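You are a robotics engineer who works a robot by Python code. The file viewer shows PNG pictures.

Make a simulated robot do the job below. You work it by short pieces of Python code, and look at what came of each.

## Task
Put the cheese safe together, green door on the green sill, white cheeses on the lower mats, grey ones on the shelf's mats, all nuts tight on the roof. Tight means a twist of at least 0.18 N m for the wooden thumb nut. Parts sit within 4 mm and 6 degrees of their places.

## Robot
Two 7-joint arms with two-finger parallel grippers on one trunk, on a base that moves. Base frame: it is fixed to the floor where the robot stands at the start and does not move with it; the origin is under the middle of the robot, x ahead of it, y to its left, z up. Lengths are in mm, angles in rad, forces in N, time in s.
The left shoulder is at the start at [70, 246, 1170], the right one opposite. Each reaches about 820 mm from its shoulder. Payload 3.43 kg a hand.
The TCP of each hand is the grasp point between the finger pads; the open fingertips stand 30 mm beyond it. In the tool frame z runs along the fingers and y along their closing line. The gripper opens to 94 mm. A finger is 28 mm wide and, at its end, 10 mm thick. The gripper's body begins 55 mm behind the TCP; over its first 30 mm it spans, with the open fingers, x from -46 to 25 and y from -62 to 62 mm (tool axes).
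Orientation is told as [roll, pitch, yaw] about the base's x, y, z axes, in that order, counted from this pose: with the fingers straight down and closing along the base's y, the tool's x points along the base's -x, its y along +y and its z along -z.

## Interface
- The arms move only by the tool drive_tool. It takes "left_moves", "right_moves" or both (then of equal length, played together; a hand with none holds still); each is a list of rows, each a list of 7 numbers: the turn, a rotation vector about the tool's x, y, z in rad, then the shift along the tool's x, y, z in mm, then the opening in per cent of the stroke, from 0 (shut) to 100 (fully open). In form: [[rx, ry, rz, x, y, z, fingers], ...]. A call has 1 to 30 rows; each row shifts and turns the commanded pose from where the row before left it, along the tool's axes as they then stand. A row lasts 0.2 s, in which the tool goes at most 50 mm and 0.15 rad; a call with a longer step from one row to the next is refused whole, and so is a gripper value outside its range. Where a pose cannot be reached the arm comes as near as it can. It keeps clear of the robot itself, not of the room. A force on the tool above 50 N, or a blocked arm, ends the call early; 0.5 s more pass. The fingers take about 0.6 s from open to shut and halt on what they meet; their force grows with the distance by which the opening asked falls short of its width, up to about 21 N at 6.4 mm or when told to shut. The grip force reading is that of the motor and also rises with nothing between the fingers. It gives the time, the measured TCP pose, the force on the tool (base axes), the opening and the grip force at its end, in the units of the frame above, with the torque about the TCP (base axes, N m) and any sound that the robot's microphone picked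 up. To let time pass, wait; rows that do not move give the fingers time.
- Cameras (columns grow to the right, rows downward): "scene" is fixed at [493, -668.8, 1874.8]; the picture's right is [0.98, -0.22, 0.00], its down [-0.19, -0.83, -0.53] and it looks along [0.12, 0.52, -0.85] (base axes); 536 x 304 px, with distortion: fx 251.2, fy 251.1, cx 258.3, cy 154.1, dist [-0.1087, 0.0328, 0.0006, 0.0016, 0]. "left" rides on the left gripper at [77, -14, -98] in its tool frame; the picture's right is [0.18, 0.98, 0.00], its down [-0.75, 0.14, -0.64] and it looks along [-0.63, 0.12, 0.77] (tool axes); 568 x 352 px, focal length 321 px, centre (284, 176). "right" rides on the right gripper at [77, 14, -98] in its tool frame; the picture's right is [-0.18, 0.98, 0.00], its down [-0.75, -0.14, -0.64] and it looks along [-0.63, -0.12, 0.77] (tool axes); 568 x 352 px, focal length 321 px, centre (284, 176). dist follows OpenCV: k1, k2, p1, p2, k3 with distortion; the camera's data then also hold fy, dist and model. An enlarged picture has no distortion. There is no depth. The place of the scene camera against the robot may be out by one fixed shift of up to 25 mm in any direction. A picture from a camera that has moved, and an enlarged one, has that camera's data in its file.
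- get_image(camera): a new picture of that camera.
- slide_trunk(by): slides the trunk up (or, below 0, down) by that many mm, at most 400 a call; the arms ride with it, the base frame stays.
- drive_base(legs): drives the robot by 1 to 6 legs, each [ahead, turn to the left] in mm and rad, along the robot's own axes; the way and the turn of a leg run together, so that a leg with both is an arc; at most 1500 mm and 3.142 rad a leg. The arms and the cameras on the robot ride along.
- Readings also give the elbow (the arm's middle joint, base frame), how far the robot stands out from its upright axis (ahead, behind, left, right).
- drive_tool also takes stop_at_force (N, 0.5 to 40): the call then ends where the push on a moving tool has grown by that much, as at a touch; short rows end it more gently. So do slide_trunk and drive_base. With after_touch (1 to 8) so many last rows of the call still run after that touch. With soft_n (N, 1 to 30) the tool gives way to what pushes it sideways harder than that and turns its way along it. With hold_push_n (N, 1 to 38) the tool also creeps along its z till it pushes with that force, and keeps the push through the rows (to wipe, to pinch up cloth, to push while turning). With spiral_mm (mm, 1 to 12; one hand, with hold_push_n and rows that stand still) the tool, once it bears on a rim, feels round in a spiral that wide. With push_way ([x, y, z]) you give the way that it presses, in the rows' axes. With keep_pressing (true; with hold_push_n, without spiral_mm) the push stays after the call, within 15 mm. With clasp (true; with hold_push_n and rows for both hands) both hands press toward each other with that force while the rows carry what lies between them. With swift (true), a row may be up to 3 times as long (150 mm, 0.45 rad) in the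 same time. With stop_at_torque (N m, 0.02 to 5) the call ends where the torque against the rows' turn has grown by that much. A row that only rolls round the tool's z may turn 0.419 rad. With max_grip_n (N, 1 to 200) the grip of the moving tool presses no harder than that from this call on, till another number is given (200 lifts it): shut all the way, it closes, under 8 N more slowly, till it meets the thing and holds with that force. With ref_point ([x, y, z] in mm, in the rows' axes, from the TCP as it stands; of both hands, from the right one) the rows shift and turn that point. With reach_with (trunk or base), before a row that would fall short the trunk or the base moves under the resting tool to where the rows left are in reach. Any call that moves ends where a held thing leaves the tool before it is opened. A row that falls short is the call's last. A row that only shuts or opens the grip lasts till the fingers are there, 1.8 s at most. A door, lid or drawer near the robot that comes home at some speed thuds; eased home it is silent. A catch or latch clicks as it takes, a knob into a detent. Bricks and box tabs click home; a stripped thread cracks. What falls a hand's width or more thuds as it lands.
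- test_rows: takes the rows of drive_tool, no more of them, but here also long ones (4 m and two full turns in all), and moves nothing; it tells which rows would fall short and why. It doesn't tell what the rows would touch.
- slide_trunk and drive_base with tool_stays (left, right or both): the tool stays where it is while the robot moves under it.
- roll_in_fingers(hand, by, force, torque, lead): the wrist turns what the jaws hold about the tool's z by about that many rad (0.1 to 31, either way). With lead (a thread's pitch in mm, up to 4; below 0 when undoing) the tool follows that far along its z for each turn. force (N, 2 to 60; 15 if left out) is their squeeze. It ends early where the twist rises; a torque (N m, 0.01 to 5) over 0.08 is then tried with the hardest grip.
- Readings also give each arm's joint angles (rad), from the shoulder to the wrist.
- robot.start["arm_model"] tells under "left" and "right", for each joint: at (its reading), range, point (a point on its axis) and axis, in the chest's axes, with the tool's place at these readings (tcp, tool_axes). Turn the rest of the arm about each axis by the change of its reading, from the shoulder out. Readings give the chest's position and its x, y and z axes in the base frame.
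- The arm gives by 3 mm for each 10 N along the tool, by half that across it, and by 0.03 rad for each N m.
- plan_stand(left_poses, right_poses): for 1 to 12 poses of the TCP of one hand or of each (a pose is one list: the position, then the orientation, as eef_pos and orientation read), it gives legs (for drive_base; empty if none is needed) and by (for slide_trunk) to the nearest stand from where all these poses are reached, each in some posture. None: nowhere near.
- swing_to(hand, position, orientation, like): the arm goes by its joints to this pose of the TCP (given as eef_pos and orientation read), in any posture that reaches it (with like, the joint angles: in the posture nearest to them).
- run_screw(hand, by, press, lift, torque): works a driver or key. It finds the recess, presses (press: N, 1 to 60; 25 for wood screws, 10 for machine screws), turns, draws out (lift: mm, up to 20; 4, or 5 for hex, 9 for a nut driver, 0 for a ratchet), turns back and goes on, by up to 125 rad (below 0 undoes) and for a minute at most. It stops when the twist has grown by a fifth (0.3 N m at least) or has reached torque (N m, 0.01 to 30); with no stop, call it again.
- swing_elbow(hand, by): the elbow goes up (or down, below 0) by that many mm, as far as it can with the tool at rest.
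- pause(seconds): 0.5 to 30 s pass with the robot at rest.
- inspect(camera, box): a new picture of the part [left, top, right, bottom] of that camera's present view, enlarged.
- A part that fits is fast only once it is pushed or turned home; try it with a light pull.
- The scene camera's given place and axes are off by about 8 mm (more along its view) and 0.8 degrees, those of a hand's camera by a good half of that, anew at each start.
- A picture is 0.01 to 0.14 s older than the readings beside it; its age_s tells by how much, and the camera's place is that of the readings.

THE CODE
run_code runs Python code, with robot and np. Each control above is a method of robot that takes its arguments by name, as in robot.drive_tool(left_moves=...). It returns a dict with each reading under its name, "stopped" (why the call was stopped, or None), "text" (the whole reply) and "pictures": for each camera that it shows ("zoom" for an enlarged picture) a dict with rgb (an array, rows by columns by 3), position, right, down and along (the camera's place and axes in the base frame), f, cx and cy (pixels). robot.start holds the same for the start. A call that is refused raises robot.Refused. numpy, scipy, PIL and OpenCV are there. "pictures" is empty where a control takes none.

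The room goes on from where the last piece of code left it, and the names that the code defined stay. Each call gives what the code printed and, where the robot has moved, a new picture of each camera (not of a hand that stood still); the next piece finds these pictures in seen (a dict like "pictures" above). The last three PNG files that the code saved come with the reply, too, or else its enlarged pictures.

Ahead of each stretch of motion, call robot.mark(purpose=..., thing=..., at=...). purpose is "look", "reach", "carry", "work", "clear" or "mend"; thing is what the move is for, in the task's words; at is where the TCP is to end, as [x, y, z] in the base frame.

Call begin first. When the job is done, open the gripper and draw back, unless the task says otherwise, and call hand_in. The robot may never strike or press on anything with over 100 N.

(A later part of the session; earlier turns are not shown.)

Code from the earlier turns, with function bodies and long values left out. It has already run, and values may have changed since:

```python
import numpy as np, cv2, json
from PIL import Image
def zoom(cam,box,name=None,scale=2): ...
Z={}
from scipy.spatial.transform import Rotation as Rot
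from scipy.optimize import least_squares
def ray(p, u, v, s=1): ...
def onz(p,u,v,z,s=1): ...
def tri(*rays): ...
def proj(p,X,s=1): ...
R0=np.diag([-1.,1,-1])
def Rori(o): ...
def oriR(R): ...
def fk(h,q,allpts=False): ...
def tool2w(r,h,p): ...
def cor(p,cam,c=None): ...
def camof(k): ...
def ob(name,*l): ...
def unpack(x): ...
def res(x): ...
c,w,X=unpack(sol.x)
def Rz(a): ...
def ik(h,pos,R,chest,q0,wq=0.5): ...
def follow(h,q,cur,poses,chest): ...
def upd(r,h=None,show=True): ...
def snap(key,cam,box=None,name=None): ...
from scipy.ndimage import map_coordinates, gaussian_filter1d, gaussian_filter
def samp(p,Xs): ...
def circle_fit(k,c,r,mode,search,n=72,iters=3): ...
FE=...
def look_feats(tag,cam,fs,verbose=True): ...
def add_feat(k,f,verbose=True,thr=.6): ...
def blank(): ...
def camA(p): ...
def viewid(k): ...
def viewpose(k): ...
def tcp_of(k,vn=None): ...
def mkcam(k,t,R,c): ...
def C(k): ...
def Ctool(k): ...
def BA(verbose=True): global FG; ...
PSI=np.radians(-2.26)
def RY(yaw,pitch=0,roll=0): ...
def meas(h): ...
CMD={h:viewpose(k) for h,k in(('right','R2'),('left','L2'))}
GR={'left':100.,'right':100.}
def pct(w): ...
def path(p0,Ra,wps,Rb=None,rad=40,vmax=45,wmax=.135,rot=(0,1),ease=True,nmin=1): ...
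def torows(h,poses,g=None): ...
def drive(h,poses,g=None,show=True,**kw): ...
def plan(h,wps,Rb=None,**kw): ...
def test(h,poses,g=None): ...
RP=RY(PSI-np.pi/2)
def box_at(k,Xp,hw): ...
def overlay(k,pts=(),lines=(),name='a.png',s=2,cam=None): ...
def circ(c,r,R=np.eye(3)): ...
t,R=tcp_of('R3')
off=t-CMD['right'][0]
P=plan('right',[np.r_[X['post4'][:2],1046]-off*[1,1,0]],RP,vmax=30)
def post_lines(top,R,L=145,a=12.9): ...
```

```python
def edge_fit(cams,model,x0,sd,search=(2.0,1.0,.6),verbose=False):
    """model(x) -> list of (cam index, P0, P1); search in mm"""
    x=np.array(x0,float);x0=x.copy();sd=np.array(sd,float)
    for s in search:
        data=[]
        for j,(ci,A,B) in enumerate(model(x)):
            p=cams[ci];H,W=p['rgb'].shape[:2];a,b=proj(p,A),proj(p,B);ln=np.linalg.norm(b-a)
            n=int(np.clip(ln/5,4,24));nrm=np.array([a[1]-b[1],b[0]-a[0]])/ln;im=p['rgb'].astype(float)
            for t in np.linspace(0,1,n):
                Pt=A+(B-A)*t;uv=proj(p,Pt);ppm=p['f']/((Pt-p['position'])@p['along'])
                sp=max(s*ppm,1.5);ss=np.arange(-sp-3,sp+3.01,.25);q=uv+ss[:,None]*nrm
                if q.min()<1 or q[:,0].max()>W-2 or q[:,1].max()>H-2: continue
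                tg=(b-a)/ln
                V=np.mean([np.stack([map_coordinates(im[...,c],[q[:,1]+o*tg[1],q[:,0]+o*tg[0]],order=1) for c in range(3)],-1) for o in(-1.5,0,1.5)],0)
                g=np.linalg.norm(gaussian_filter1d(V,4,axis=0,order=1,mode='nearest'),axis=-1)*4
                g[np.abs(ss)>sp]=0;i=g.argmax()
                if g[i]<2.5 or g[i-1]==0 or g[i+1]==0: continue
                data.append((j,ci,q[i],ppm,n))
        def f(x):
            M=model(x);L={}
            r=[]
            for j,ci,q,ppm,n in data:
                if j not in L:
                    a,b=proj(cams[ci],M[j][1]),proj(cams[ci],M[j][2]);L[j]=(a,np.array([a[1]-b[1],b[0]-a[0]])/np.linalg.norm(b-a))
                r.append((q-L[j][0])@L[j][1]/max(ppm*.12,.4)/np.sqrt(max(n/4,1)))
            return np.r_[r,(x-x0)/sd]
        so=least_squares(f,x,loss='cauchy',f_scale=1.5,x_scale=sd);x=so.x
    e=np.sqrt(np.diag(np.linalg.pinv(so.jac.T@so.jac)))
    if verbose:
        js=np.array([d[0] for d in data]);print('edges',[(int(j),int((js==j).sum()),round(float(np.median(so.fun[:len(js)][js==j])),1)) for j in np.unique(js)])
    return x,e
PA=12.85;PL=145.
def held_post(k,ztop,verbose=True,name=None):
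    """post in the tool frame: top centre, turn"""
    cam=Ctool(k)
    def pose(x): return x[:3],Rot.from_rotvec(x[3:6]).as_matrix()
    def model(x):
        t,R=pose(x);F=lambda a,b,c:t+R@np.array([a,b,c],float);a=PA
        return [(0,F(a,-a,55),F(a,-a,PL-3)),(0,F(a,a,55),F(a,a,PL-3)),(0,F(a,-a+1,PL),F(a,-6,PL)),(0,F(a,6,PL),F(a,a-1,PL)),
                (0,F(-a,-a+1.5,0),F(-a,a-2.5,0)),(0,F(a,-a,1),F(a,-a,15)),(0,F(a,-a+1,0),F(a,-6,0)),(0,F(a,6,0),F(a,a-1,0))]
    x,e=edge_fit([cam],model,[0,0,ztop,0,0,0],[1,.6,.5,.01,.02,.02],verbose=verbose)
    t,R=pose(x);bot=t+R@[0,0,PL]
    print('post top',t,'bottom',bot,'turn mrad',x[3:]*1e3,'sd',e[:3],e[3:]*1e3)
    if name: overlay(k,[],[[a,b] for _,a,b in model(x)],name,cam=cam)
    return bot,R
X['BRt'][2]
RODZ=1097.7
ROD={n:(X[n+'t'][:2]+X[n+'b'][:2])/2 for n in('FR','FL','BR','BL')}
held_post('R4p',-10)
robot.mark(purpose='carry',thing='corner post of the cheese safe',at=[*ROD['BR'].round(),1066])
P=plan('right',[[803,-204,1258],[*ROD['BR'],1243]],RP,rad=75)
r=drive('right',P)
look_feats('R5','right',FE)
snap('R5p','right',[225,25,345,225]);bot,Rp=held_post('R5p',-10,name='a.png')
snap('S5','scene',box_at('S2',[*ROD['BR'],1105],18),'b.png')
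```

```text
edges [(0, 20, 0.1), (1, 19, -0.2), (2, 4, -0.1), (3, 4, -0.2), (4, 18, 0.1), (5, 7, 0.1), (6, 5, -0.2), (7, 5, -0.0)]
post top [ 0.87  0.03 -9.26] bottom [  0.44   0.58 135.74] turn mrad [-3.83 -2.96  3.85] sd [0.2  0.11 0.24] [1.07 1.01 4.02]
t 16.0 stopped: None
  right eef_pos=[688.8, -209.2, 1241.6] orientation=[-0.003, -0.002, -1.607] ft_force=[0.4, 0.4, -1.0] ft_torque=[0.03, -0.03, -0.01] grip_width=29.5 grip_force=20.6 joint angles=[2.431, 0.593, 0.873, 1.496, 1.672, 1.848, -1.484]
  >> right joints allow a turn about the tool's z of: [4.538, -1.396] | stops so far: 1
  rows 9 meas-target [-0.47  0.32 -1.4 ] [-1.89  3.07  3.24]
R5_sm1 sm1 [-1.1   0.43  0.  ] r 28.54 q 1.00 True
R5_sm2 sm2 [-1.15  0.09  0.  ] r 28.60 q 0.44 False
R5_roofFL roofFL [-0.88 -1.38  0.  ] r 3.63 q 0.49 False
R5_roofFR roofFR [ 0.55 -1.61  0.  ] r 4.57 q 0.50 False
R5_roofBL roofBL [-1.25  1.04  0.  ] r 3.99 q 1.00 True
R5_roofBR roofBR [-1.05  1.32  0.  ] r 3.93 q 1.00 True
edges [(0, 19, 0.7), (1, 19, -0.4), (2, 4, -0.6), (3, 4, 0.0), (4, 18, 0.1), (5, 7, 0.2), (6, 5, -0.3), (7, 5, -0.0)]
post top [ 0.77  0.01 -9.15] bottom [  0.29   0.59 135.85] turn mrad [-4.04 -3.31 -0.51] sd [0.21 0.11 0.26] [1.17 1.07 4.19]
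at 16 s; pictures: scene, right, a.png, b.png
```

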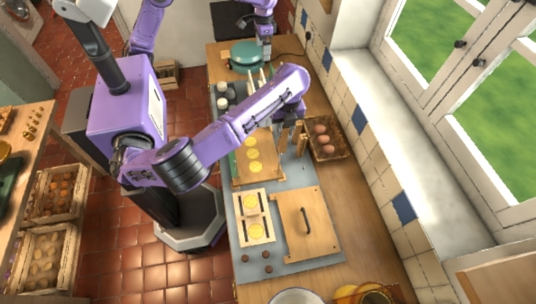

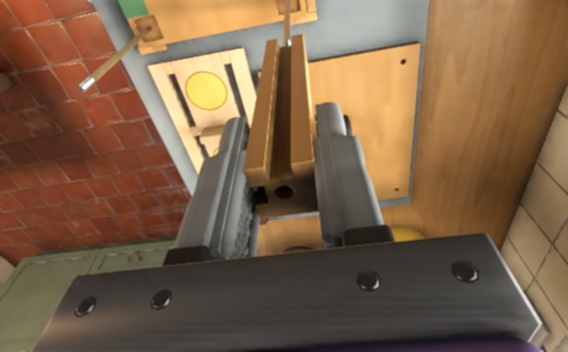

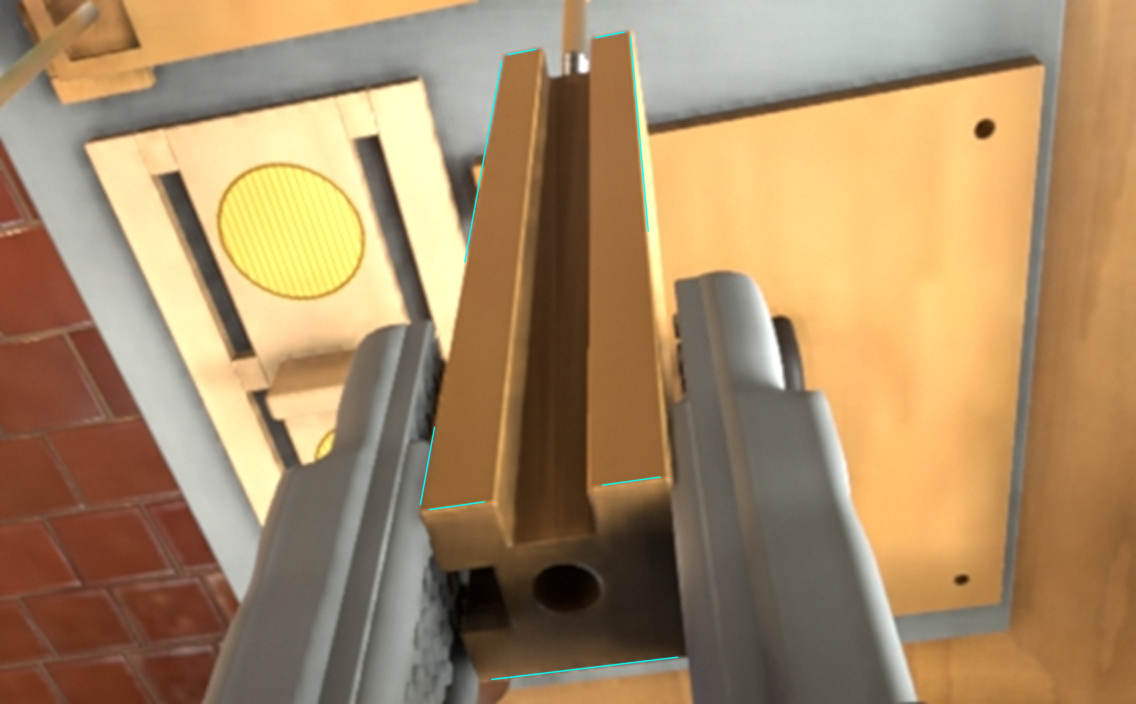

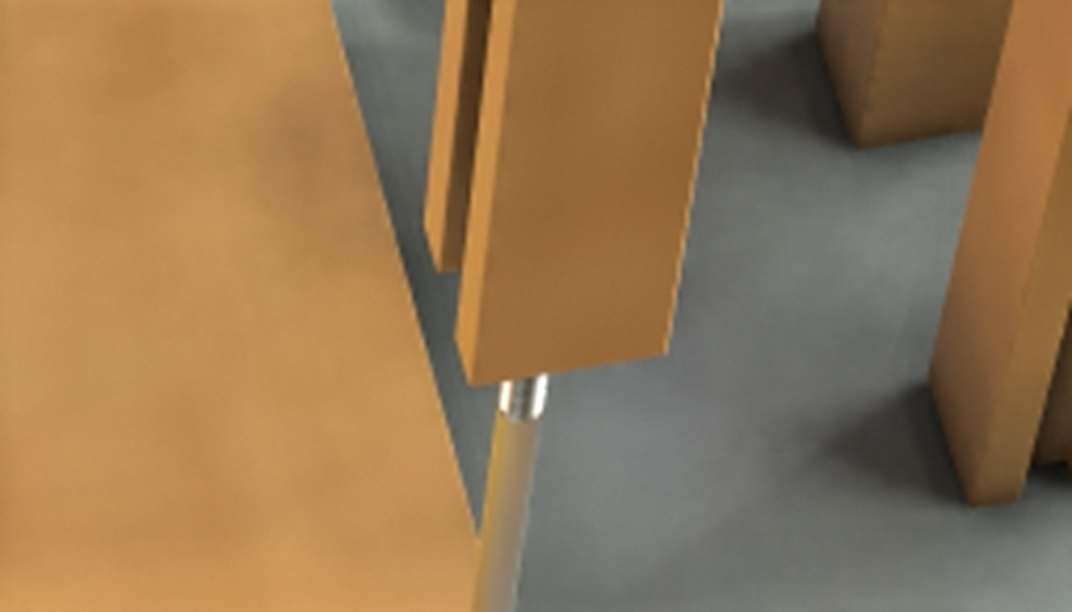

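```python
BA(False)
def rod_fit(ks,xy,zr,verbose=False,r=3.0):
    cams=[C(k) for k in ks]
    def model(x):
        M=[]
        for i,p in enumerate(cams):
            d=x[:2]-p['position'][:2];n=np.array([-d[1],d[0]])/np.linalg.norm(d)
            for s in(1,-1): M.append((i,np.r_[x[:2]+s*x[2]*n,zr[i][0]],np.r_[x[:2]+s*x[2]*n,zr[i][1]]))
        return M
    return edge_fit(cams,model,[*xy,r],[1.5,1.5,.2],verbose=verbose)
ROD={n:(X[n+'t'][:2]+X[n+'b'][:2])/2 for n in('FR','FL','BR','BL')}
print(ROD)
print(rod_fit(['R3rod','S5'],ROD['BR'],[(1060,1090),(1045,1082)],True))
print(rod_fit(['R5p','R3rod'],ROD['BR'],[(1030,1075),(1060,1090)],True))
t,R=tcp_of('R5');b=t+R@bot;print('bottom world',b,'axis',R@Rp@[0,0,1]*1e3,'tcp',t)
Rw=R@Rp@R0.T
overlay('S5',[],post_lines(b+Rw@[0,0,145],Rw)+[circ([*ROD['BR'],1082],3)],'a.png')
```

```text
{'FR': array([ 519.76, -202.2 ]), 'FL': array([529.11,  26.91]), 'BR': array([ 689.06, -209.25]), 'BL': array([698.57,  19.84])}
edges [(0, 24, 0.1), (1, 20, -0.1), (2, 14, -0.1), (3, 14, 0.2)]
(array([ 689.3 , -209.18,    2.95]), array([0.09, 0.09, 0.03]))
edges [(0, 3, 1.9), (1, 4, -0.4), (2, 24, -0.0), (3, 20, 0.1)]
(array([ 689.16, -209.27,    2.92]), array([0.16, 0.12, 0.04]))
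bottom world [ 689.89 -209.57 1106.31] axis [   1.25   -5.47 -999.98] tcp [ 689.64 -209.56 1242.16]
at 16 s; pictures: a.png
```

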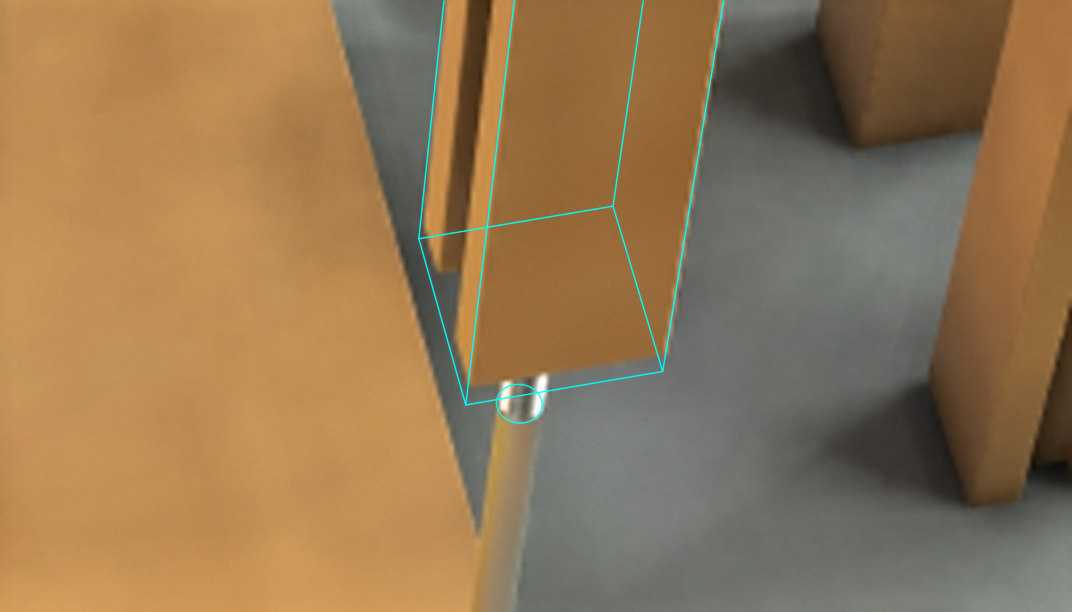

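```python
PL=142.
bot,Rp=held_post('R5p',-10,False)
t,R=tcp_of('R5');b=t+R@bot;d=np.r_[np.array([689.25,-209.2])-b[:2],0];print(b,d)
c0=CMD['right'][0]+d
P=plan('right',[c0-[0,0,5],[*c0[:2],1057]],RP,rad=2,vmax=20,ease=False)
P=[(c0-[0,0,4],RP)]+path(c0-[0,0,4],RP,[[*c0[:2],1057]],vmax=20,ease=False)
r=drive('right',P,stop_at_force=8)
snap('R6','right',name='a.png');
```

```text
post top [ 1.03  0.16 -9.46] bottom [  1.29   0.72 132.54] turn mrad [-3.91  1.83 -0.85] sd [0.22 0.12 0.27] [1.38 1.11 4.42]
[ 690.06 -208.56 1109.61] [-0.81 -0.64  0.  ]
t 24.2 stopped: stopped in row 11 (right hand): the force on the tool changed by as much as was asked; the commanded pose now lies on the row's line, as far along as the tool got
  right eef_pos=[687.9, -209.6, 1063.2] orientation=[-0.003, -0.002, -1.607] ft_force=[3.2, 0.4, 0.9] ft_torque=[-0.07, 0.01, -0.01] grip_width=29.5 grip_force=20.8 joint angles=[2.135, 0.672, 0.843, 1.676, 1.581, 1.431, -1.176]
  >> right joints allow a turn about the tool's z of: [4.189, -1.745] | stops so far: 1 | stopped in row 11 (right hand): the force on the tool changed by as much as was asked; the commanded pose now lies on the row's line, as far along as the tool got
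  rows 11 meas-target [-0.57  0.56  6.2 ] [-1.89  3.07  3.24]
at 24 s; pictures: scene, right, a.png
```

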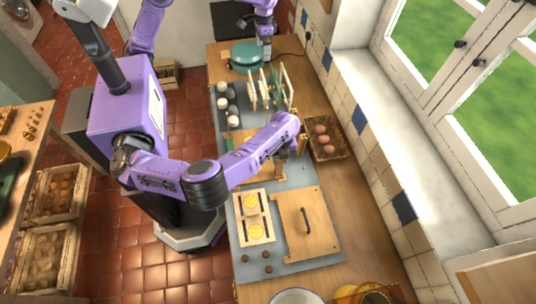

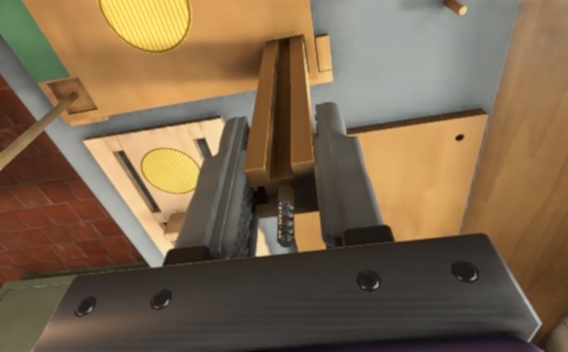

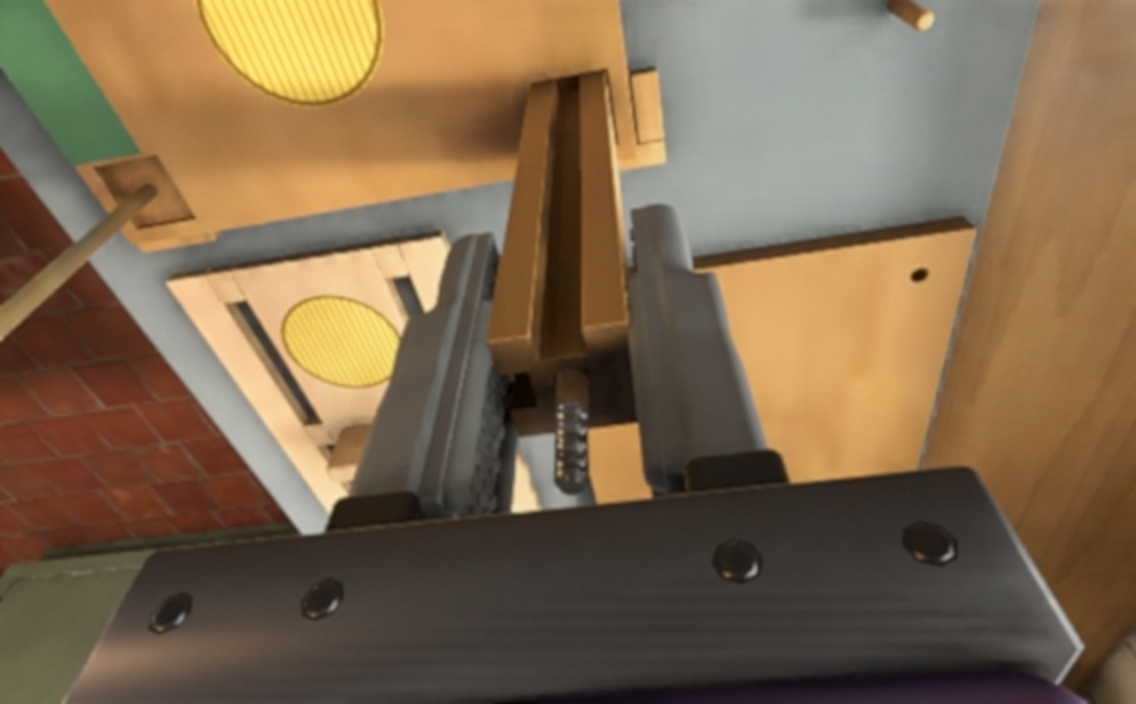

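```python
import re
def drive(h,poses,g=None,show=True,**kw):
    c0=CMD[h];rows=torows(h,poses,g);r=robot.drive_tool(**{h+'_moves':rows},**kw);upd(r,h,show)
    GR[h]=rows[-1][6];s=r['stopped'] or ''
    if "row's line" in s and 'after_touch' not in kw:
        i=int(re.search(r'row (\d+)',s).group(1))-1;a=poses[i-1] if i else c0;b=poses[i];d=b[0]-a[0];GR[h]=rows[i][6]
        u=(meas(h)[0]-a[0])@d/max(d@d,1e-9);CMD[h]=(a[0]+d*u,b[1])
    elif s or 'hold_push_n' in kw or 'soft_n' in kw: CMD[h]=meas(h)
    else: CMD[h]=poses[-1]
    if show: t,R=meas(h);print('  rows',len(rows),'meas-target',t-poses[-1][0],Rot.from_matrix(R@poses[-1][1].T).as_rotvec()*1e3)
    return r
CMD['right']=(np.r_[c0[:2],1063.2],RP)
snap('S6','scene',box_at('S2',[*ROD['BR'],945],14),'a.png')
snap('R6f','right',box_at('R6',[*ROD['BR'],940],50),'b.png')
look_feats('R6','right',['mat1','mat2','sm1','roofBL'])
held_post(('R6p',snap('R6p','right',[225,25,345,225]))[0],-10,False);print(tcp_of('R6')[0])
```

```text
R6_mat1 mat1 [ 0.13 -0.54  0.  ] r 28.31 q 0.54 False
R6_sm1 sm1 [0.49 0.01 0.  ] r 28.40 q 0.96 True
R6_roofBL roofBL [-0.81  0.5   0.  ] r 3.97 q 1.00 True
post top [ 1.34  0.27 -9.9 ] bottom [  1.17   0.48 132.1 ] turn mrad [-1.45 -1.22  6.04] sd [0.21 0.11 0.25] [1.19 1.04 4.08]
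[ 688.14 -210.32 1062.55]
at 24 s; pictures: a.png, b.png
```

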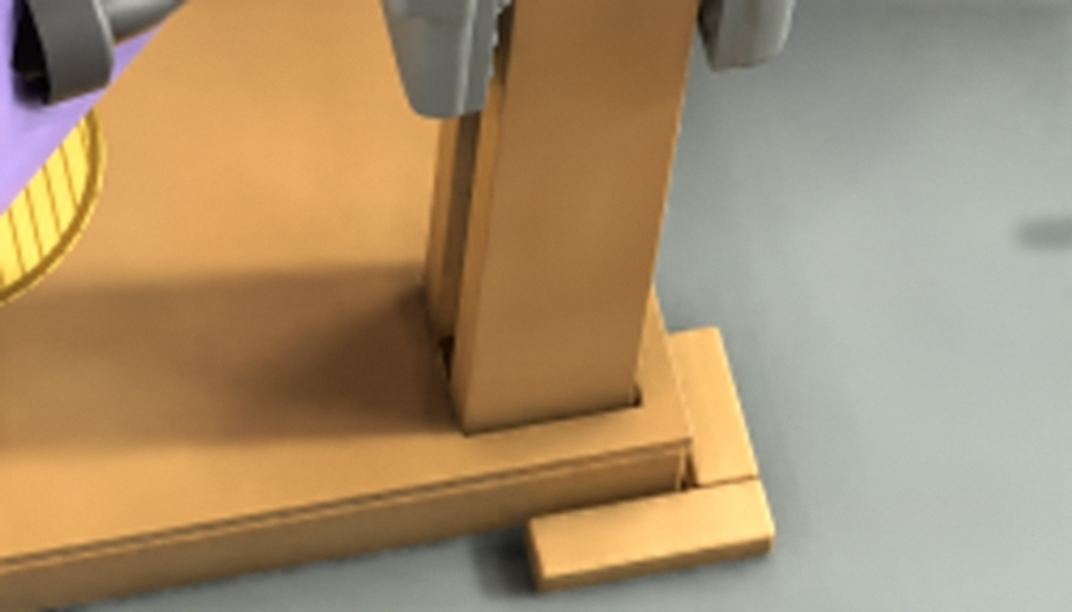

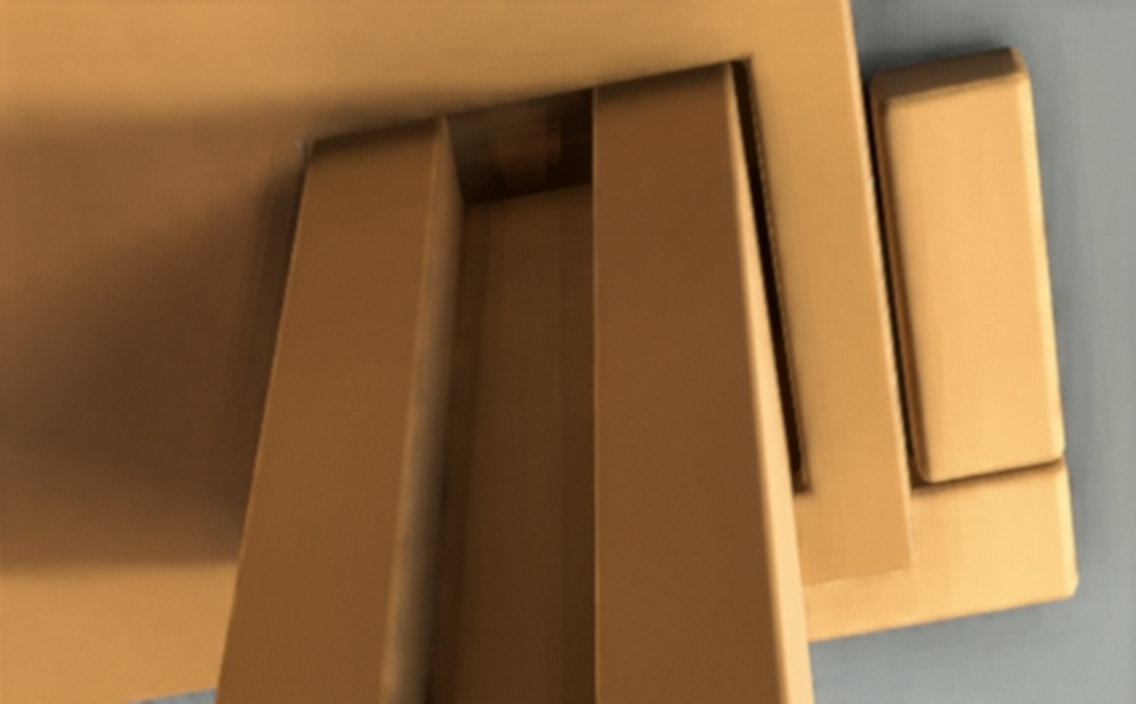

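```python
def grip(h,g,**kw): return drive(h,[CMD[h]],g,**kw)
def fetch_post(h,n,R,via):
    robot.mark(purpose='reach',thing='corner post of the cheese safe',at=[*X[n][:2].round(),1046])
    P=plan(h,via+[[*X[n][:2],1150],[*X[n][:2],1046]],R,rad=40,rot=(.1,.75));test(h,P)
    drive(h,P,pct(56));return grip(h,0)
robot.mark(purpose='clear',thing='corner post of the cheese safe',at=[688,-210,1150])
grip('right',pct(56),show=False)
c=CMD['right'][0]
r=fetch_post('right','post3',RP,[[c[0],c[1],1160]])
snap('R7p','right',[225,25,345,225]);bot,Rp=held_post('R7p',-10,False)
P=plan('right',[[*X['post3'][:2],1100],[775,-118,1255],[ROD['FL'][0]+40,ROD['FL'][1]-20,1255],[*ROD['FL'],1240]],RP,rad=[20,70,40]);test('right',P)
```

```text
every row is in reach
t 27.1 stopped: None
  right eef_pos=[806.4, -132.3, 1044.5] orientation=[-0.003, -0.002, -1.607] ft_force=[-0.5, 0.4, 0.1] ft_torque=[-0.02, 0.0, 0.03] grip_width=55.7 grip_force=0.1 joint angles=[1.82, 0.19, 0.942, 0.876, 1.682, 1.571, -1.464]
  >> right joints allow a turn about the tool's z of: [4.538, -1.396] | stops so far: 1
  rows 9 meas-target [-0.81  1.83 -1.5 ] [-1.89  3.07  3.24]
t 28.0 stopped: None
  right eef_pos=[805.9, -132.0, 1045.4] orientation=[-0.004, -0.002, -1.607] ft_force=[-0.2, -0.2, -1.0] ft_torque=[0.0, 0.03, 0.02] grip_width=29.8 grip_force=21.0 joint angles=[1.82, 0.188, 0.942, 0.871, 1.682, 1.574, -1.468]
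  >> right joints allow a turn about the tool's z of: [4.538, -1.396] | stops so far: 1
  rows 1 meas-target [-1.31  2.13 -0.6 ] [-1.85  4.07  3.24]
post top [ 0.12  0.06 -8.63] bottom [  0.54   1.17 133.37] turn mrad [-7.82  2.95 -5.99] sd [0.27 0.13 0.35] [1.23 1.34 4.66]
every row is in reach
at 28 s; pictures: scene, right, 119_zoom.png
```

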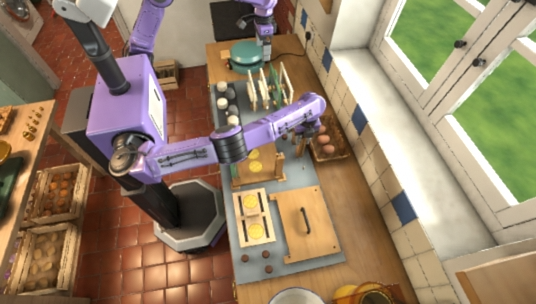

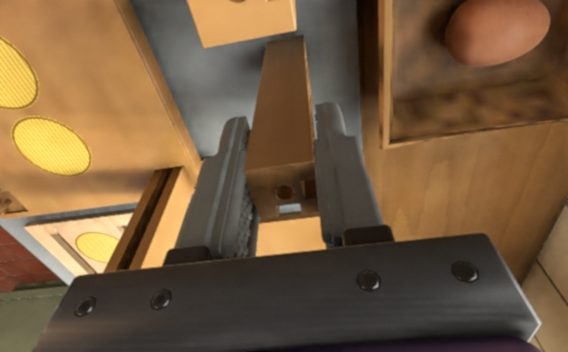

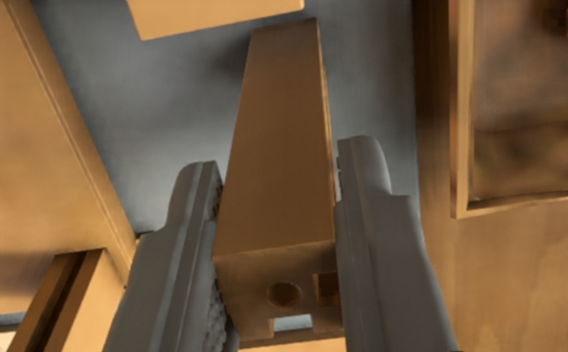

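```python
NV=[8]
def view(h,feats=(),name=None,verbose=False):
    k=h[0].upper()+str(NV[0]);NV[0]+=1
    look_feats(k,h,feats,verbose)
    if name: Image.fromarray(Z[k]['rgb']).resize((1136,704),Image.BICUBIC).save(name)
    return k
def sync(h,k,a=1.):
    t,R=tcp_of(k);p,Q=CMD[h];CMD[h]=(p+a*(t-p),Rot.from_rotvec(a*Rot.from_matrix(R@Q.T).as_rotvec()).as_matrix()@Q)
sync('right','R7p');c=CMD['right'][0]
robot.mark(purpose='carry',thing='corner post of the cheese safe',at=[*ROD['FL'].round(),1063])
P=plan('right',[[*c[:2],1110],[775,-118,1255],[ROD['FL'][0]+40,ROD['FL'][1]-20,1252],[*ROD['FL'],1240]],RP,rad=[20,70,40])
r=drive('right',P)
k=view('right',['mat1','mat2','mat3','sm1','sm2','roofFL','roofBL'],verbose=True);BA(False)
snap(k+'p','right',[225,0,345,225]);bot,Rp=held_post(k+'p',-9.5,False,name='a.png')
ROD={n:(X[n+'t'][:2]+X[n+'b'][:2])/2 for n in('FR','FL','BR','BL')}
t,R=tcp_of(k);b=t+R@bot;print('bottom world',b,'axis',R@Rp@[0,0,1]*1e3,'rod',ROD['FL'])
snap('S8','scene',box_at('S2',[*ROD['FL'],1100],18));Rw=R@Rp@R0.T
overlay('S8',[],post_lines(b+Rw@[0,0,PL],Rw,PL)+[circ([*ROD['FL'],1082],3)],'b.png')
```

```text
t 31.1 stopped: None
  right eef_pos=[529.2, 26.1, 1239.1] orientation=[0.007, 0.003, -1.612] ft_force=[0.7, 0.4, -0.3] ft_torque=[0.0, -0.02, 0.0] grip_width=29.8 grip_force=20.2 joint angles=[2.429, 0.251, 1.262, 1.763, 1.866, 1.688, -0.737]
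  >> right joints allow a turn about the tool's z of: [4.014, -2.269] | stops so far: 1
  rows 13 meas-target [ 0.09 -0.81 -0.9 ] [ 2.72 -7.12 -1.77]
R8_mat1 mat1 [-0.62  0.46  0.  ] r 28.42 q 0.90 True
R8_mat2 mat2 [-0.72  0.41  0.  ] r 28.45 q 1.00 True
R8_mat3 mat3 [-0.71  0.23  0.  ] r 28.47 q 1.00 True
R8_sm1 sm1 [4.9  0.31 0.  ] r 28.19 q 0.42 False
R8_sm2 sm2 [ 1.73 -0.53  0.  ] r 28.45 q 0.38 False
R8_roofFL roofFL [-0.78  0.35  0.  ] r 3.95 q 1.00 True
R8_roofBL roofBL [-0.68  0.06  0.  ] r 3.96 q 1.00 True
post top [-0.6  -0.27 -8.45] bottom [  0.66   1.18 133.54] turn mrad [-10.23   8.82  -4.37] sd [0.28 0.14 0.36] [1.51 1.41 5.39]
bottom world [ 531.83   26.71 1106.06] axis [  16.73   11.87 -999.79] rod [528.67  27.27]
at 31 s; pictures: scene, right, a.png, b.png
```

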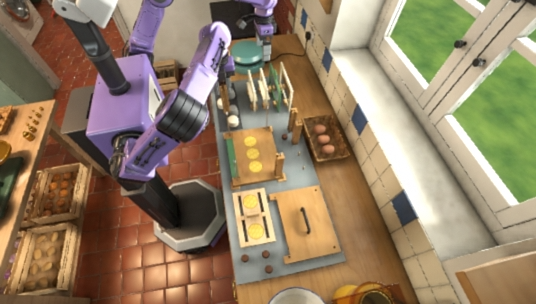

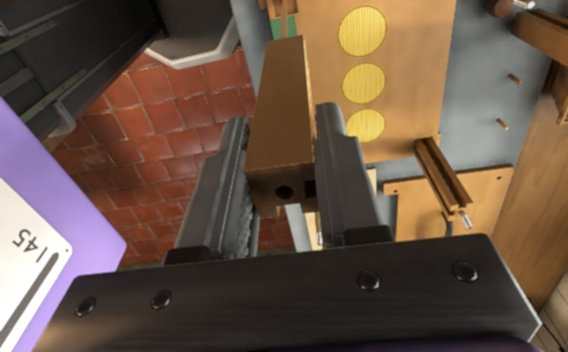

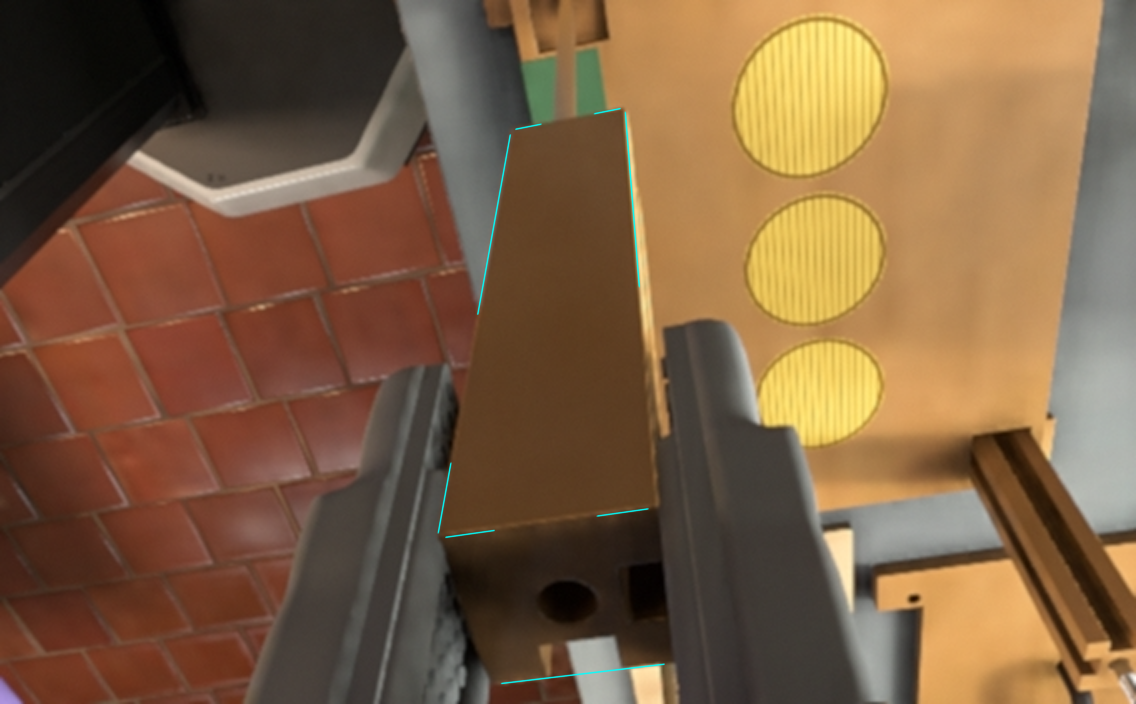

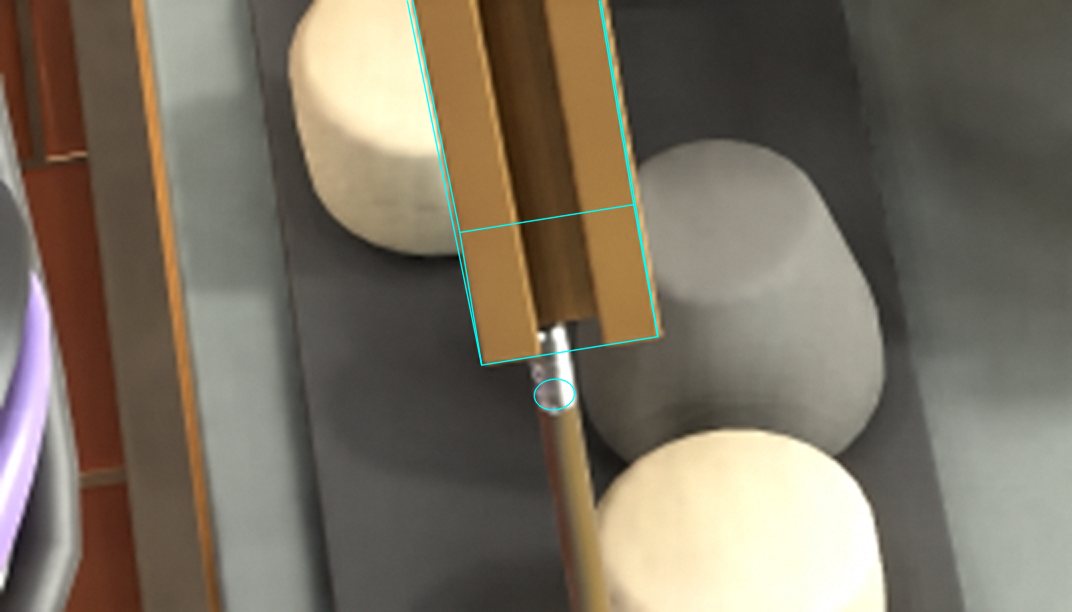

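```python
x,e=rod_fit([k+'p','S8'],ROD['FL'],[(950,1030),(1040,1078)],True);print(x,e)
def seat_post(h,k,bot,Rp,xy,Rwant):
    sync(h,k);Rh=Rwant@Rp.T;t,R=CMD[h];zb=(t+R@bot)[2]
    a=np.r_[xy,min(zb,1103.5)]-Rh@bot;e=np.r_[xy,925]-Rh@bot
    P=[(a,Rh),(a-[0,0,1],Rh)]+path(a-[0,0,1],Rh,[e],vmax=20,ease=False)
    r=drive(h,P,stop_at_force=8);t,R=meas(h);print('post bottom',t+R@bot);return r
r=seat_post('right',k,bot,Rp,(x[:2]+ROD['FL'])/2,RP)
k=view('right',['mat1','mat2','mat3']);snap(k+'f','right',box_at(k,[*ROD['FL'],940],60),'a.png');
```

```text
edges [(0, 4, 0.3), (1, 3, 0.3), (2, 15, -0.2), (3, 14, 0.1)]
[528.88  28.34   3.05] [0.06 0.61 0.05]
t 39.2 stopped: stopped in row 11 (right hand): the force on the tool changed by as much as was asked; the commanded pose now lies on the row's line, as far along as the tool got
  right eef_pos=[527.6, 27.8, 1067.3] orientation=[-0.018, -0.008, -1.618] ft_force=[0.8, 0.9, 0.7] ft_torque=[-0.02, -0.05, 0.0] grip_width=29.8 grip_force=20.8 joint angles=[2.159, 0.173, 1.098, 1.909, 1.714, 1.3, -0.422]
  >> right joints allow a turn about the tool's z of: [3.491, -2.443] | stops so far: 1 | stopped in row 11 (right hand): the force on the tool changed by as much as was asked; the commanded pose now lies on the row's line, as far along as the tool got
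  rows 11 meas-target [-1.38 -0.52  8.76] [ 1.2   7.74 -3.5 ]
post bottom [526.36  27.45 933.76]
at 39 s; pictures: scene, right, a.png
```

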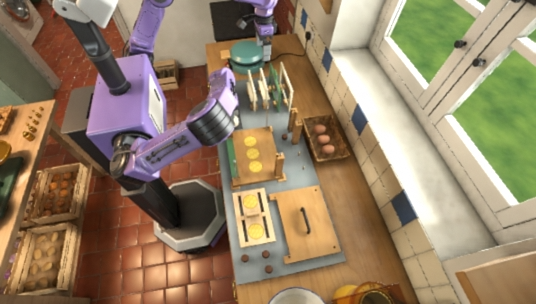

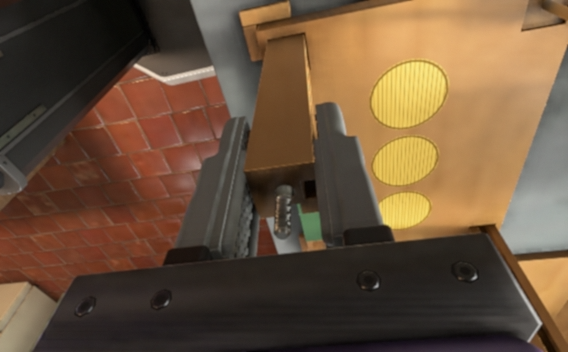

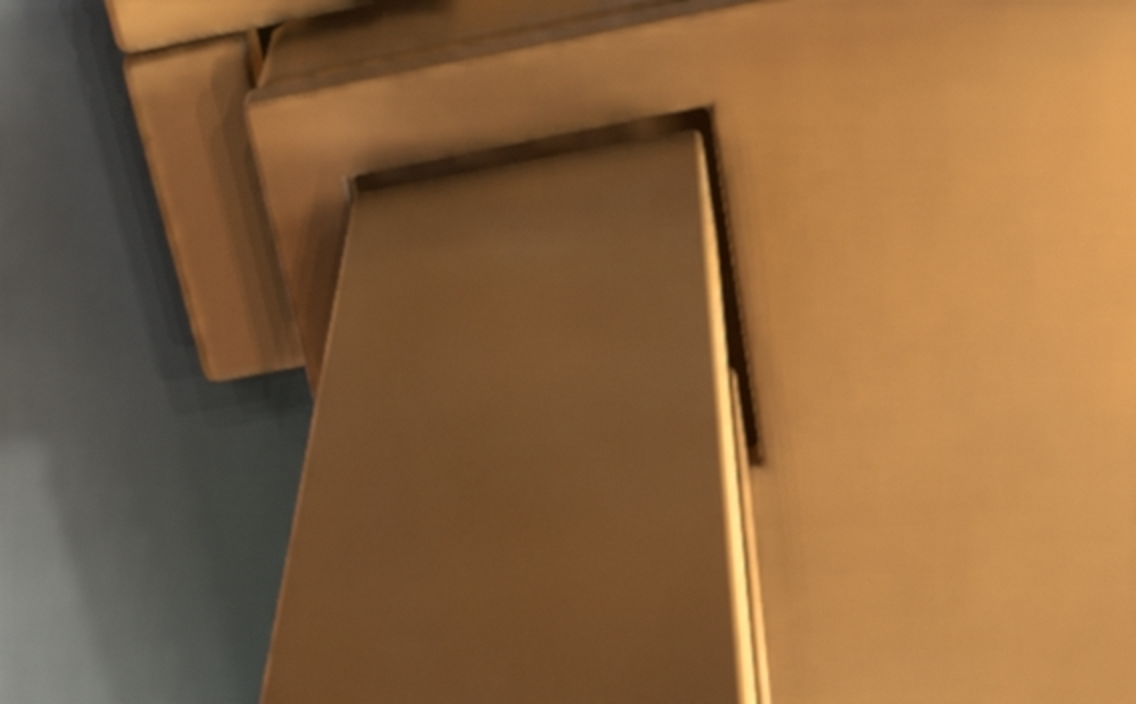

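```python
p,Q=CMD['right'];Q2=Rot.from_rotvec([0.002,-0.006,0.002]).as_matrix()@Q;p2=p+[0.9,0.5,0.3]
robot.mark(purpose='work',thing='corner post of the cheese safe',at=[529,28,1063])
r=drive('right',[(p2,Q2),(p2,Q2),(p2-[0,0,4],Q2),(p2-[0,0,9],Q2)],stop_at_force=8)
t,R=meas('right');print('post bottom',t+R@bot)
k=view('right',['mat1','mat2','mat3']);snap(k+'f','right',box_at(k,[*ROD['FL'],940],60),'a.png');
```

```text
t 40.7 stopped: stopped in row 4 (right hand): the force on the tool changed by as much as was asked; the commanded pose now lies on the row's line, as far along as the tool got
  right eef_pos=[527.8, 28.4, 1065.7] orientation=[-0.007, -0.008, -1.615] ft_force=[0.3, 0.1, -1.5] ft_torque=[0.03, -0.02, 0.0] grip_width=29.7 grip_force=21.1 joint angles=[2.159, 0.173, 1.096, 1.913, 1.705, 1.295, -0.414]
  >> right joints allow a turn about the tool's z of: [3.491, -2.443] | stops so far: 1 | stopped in row 4 (right hand): the force on the tool changed by as much as was asked; the commanded pose now lies on the row's line, as far along as the tool got
  rows 4 meas-target [-2.08 -0.42  7.1 ] [-1.29  2.76 -2.41]
post bottom [528.03  27.98 932.16]
at 41 s; pictures: scene, a.png
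```

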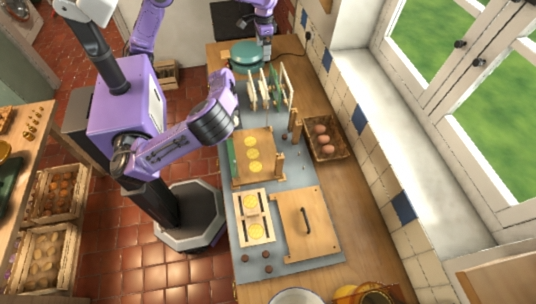

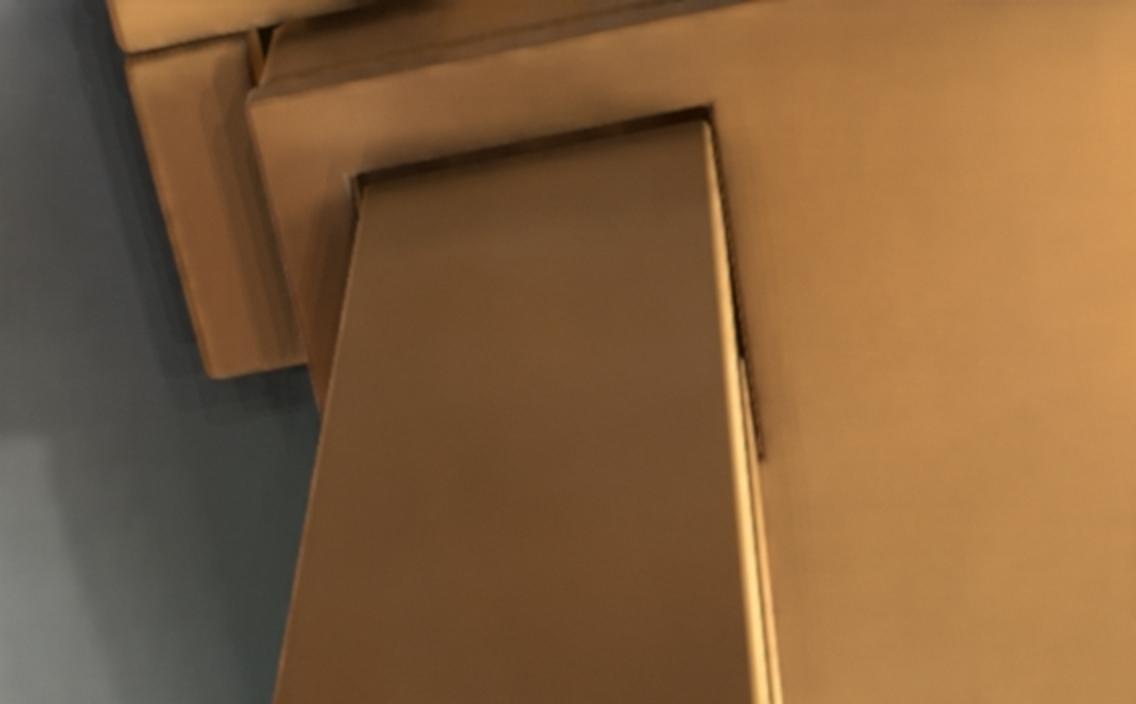

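```python
robot.mark(purpose='clear',thing='corner post of the cheese safe',at=[529,27,1160])
grip('right',pct(56),show=False)
k=view('right',['mat1','mat2','mat3']);sync('right',k,.7)
print(tcp_of(k)[0])
snap(k+'p','right',[225,25,345,225]);b_,_=held_post(k+'p',-6,False);t,R=tcp_of(k);print('bottom now',t+R@b_)
c=CMD['right'][0]
r=fetch_post('right','post2',RP,[[c[0],c[1],1165]])
k=view('right',['mat1','mat2','mat3'],name='a.png')
snap(k+'p','right',[225,25,345,225]);bot,Rp=held_post(k+'p',-10,False)
```

```text
[ 528.47   27.53 1066.51]
post top [-1.64 -1.43 -7.52] bottom [  1.4    0.34 134.44] turn mrad [-12.49  21.39  -3.54] sd [0.34 0.16 0.45] [1.47 1.62 4.27]
bottom now [527.88  27.89 932.07]
every row is in reach
t 44.2 stopped: None
  right eef_pos=[811.6, -64.2, 1046.1] orientation=[-0.005, -0.001, -1.607] ft_force=[-0.1, -0.2, 0.4] ft_torque=[0.01, -0.02, 0.03] grip_width=55.7 grip_force=0.0 joint angles=[1.751, -0.028, 0.955, 0.634, 1.693, 1.649, -1.489]
  >> right joints allow a turn about the tool's z of: [4.538, -1.396] | stops so far: 1
  rows 12 meas-target [1.42 0.01 0.1 ] [-0.81  5.03  3.24]
t 44.9 stopped: None
  right eef_pos=[811.3, -64.2, 1046.6] orientation=[-0.005, -0.001, -1.607] ft_force=[-0.2, 0.1, 1.4] ft_torque=[0.0, 0.04, -0.04] grip_width=29.7 grip_force=20.9 joint angles=[1.751, -0.028, 0.956, 0.634, 1.693, 1.651, -1.491]
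  >> right joints allow a turn about the tool's z of: [4.538, -1.396] | stops so far: 1
  rows 1 meas-target [1.12 0.01 0.6 ] [-0.81  5.03  3.24]
post top [ 0.2  -0.03 -8.  ] bottom [  0.89   0.79 134.  ] turn mrad [-5.75  4.87  3.56] sd [0.27 0.13 0.28] [1.27 1.47 5.07]
at 45 s; pictures: scene, right, a.png
```

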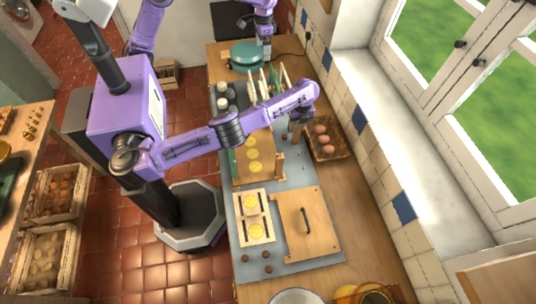

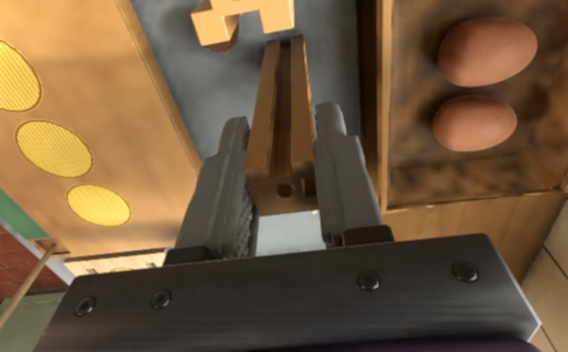

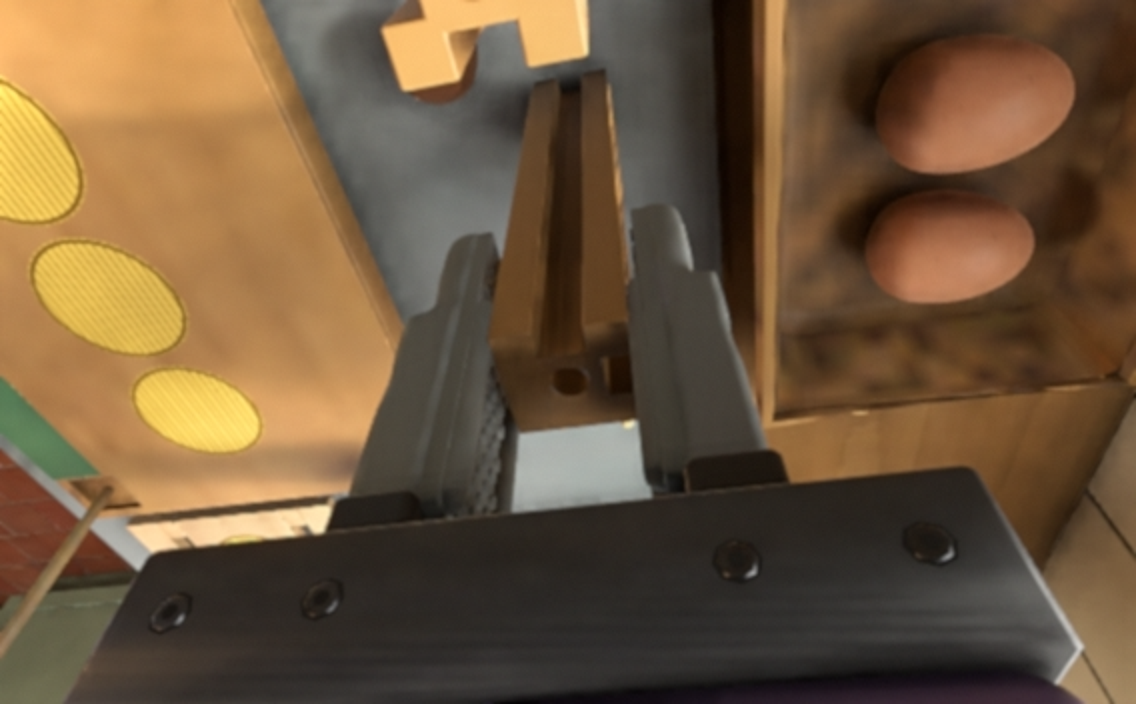

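```python
RB=Rz(PSI)
GROOVE={'FR':(1,1),'FL':(1,-1),'BR':(-1,1),'BL':(-1,-1)}
def top_fit(n,ks,name=None,z0=1072):
    cams=[C(k) for k in ks];gx,gy=GROOVE[n];a=PA
    def model(x):
        F=lambda u,v: x[:3]+Rz(PSI+x[3])@np.array([u*gx,v*gy,0]);M=[]
        for i in range(len(cams)):
            M+=[(i,F(-a,-a+1),F(-a,a-1)),(i,F(-a+1,-a),F(a-1,-a)),(i,F(a,-a+1),F(a,-6)),(i,F(a,6),F(a,a-1)),(i,F(-a+1,a),F(-6,a)),(i,F(6,a),F(a-1,a))]
        return M
    x,e=edge_fit(cams,model,[*ROD[n],z0,0],[.5,.5,3,.02],search=(2.5,1.2,.7))
    if name: overlay(ks[0],[],[[a,b] for i,a,b in model(x) if i==0],name)
    print(n,'top',x[:3],'off',x[:2]-ROD[n],'yaw',np.degrees(x[3]).round(1),'sd',e[:3]);return x
c=CMD['right'][0]
robot.mark(purpose='carry',thing='corner post of the cheese safe',at=[*ROD['FR'].round(),1063])
P=plan('right',[[*c[:2],1100],[765,-80,1255],[ROD['FR'][0]+40,ROD['FR'][1]+20,1252],[*ROD['FR'],1240]],RP,rad=[20,70,40]);test('right',P)
r=drive('right',P)
k=view('right',['mat1','sm1','sm2','roofFL','roofBL','roofFR','roofBR'],verbose=True);BA(False)
ROD={n:(X[n+'t'][:2]+X[n+'b'][:2])/2 for n in('FR','FL','BR','BL')}
snap(k+'p','right',[225,0,345,225]);bot,Rp=held_post(k+'p',-9,False)
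t,R=tcp_of(k);b=t+R@bot;print('bottom world',b,'axis',R@Rp@[0,0,1]*1e3,'rod',ROD['FR'])
snap('S9','scene',box_at('S2',[*ROD['FR'],1100],18));Rw=R@Rp@R0.T
overlay('S9',[],post_lines(b+Rw@[0,0,PL],Rw,PL)+[circ([*ROD['FR'],1082],3)],'a.png')
for n,f in(('FL','b.png'),('BR','c.png')):
    snap('S9'+n,'scene',box_at('S2',[*ROD[n],1072],14));top_fit(n,['S9'+n],f)
```

```text
every row is in reach
t 48.0 stopped: None
  right eef_pos=[519.4, -200.9, 1242.3] orientation=[-0.004, -0.001, -1.607] ft_force=[-0.7, 0.4, -1.1] ft_torque=[-0.04, 0.0, -0.01] grip_width=29.7 grip_force=20.7 joint angles=[2.679, 0.972, 0.976, 2.162, 1.611, 1.941, -1.154]
  >> right joints allow a turn about the tool's z of: [4.189, -1.745] | stops so far: 1
  rows 13 meas-target [0.11 1.38 2.3 ] [-0.85  4.03  3.24]
R13_sm1 sm1 [-0.87 -0.86  0.  ] r 28.64 q 0.88 True
R13_sm2 sm2 [-2.47 -0.17  0.  ] r 28.43 q 0.24 False
R13_roofFL roofFL [-0.68 -0.86  0.  ] r 4.01 q 1.00 True
R13_roofBL roofBL [-0.66 -0.66  0.  ] r 4.05 q 1.00 True
R13_roofFR roofFR [-0.6  -1.49  0.  ] r 3.91 q 1.00 True
R13_roofBR roofBR [-0.33 -1.25  0.  ] r 3.96 q 1.00 True
post top [ 0.61  0.24 -8.68] bottom [  0.91   1.08 133.31] turn mrad [ -6.01   2.   -30.12] sd [0.22 0.12 0.25] [1.31 1.26 5.71]
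bottom world [ 520.7  -200.64 1108.43] axis [    2.41     1.79 -1000.  ] rod [ 519.   -202.51]
FL top [ 528.71   27.29 1069.73] off [ 0.49 -0.13] yaw 1.0 sd [0.14 0.52 0.6 ]
BR top [ 688.81 -209.33 1073.55] off [-0.03  0.16] yaw 0.0 sd [0.18 0.44 0.76]
at 48 s; pictures: scene, right, a.png, b.png, c.png
```

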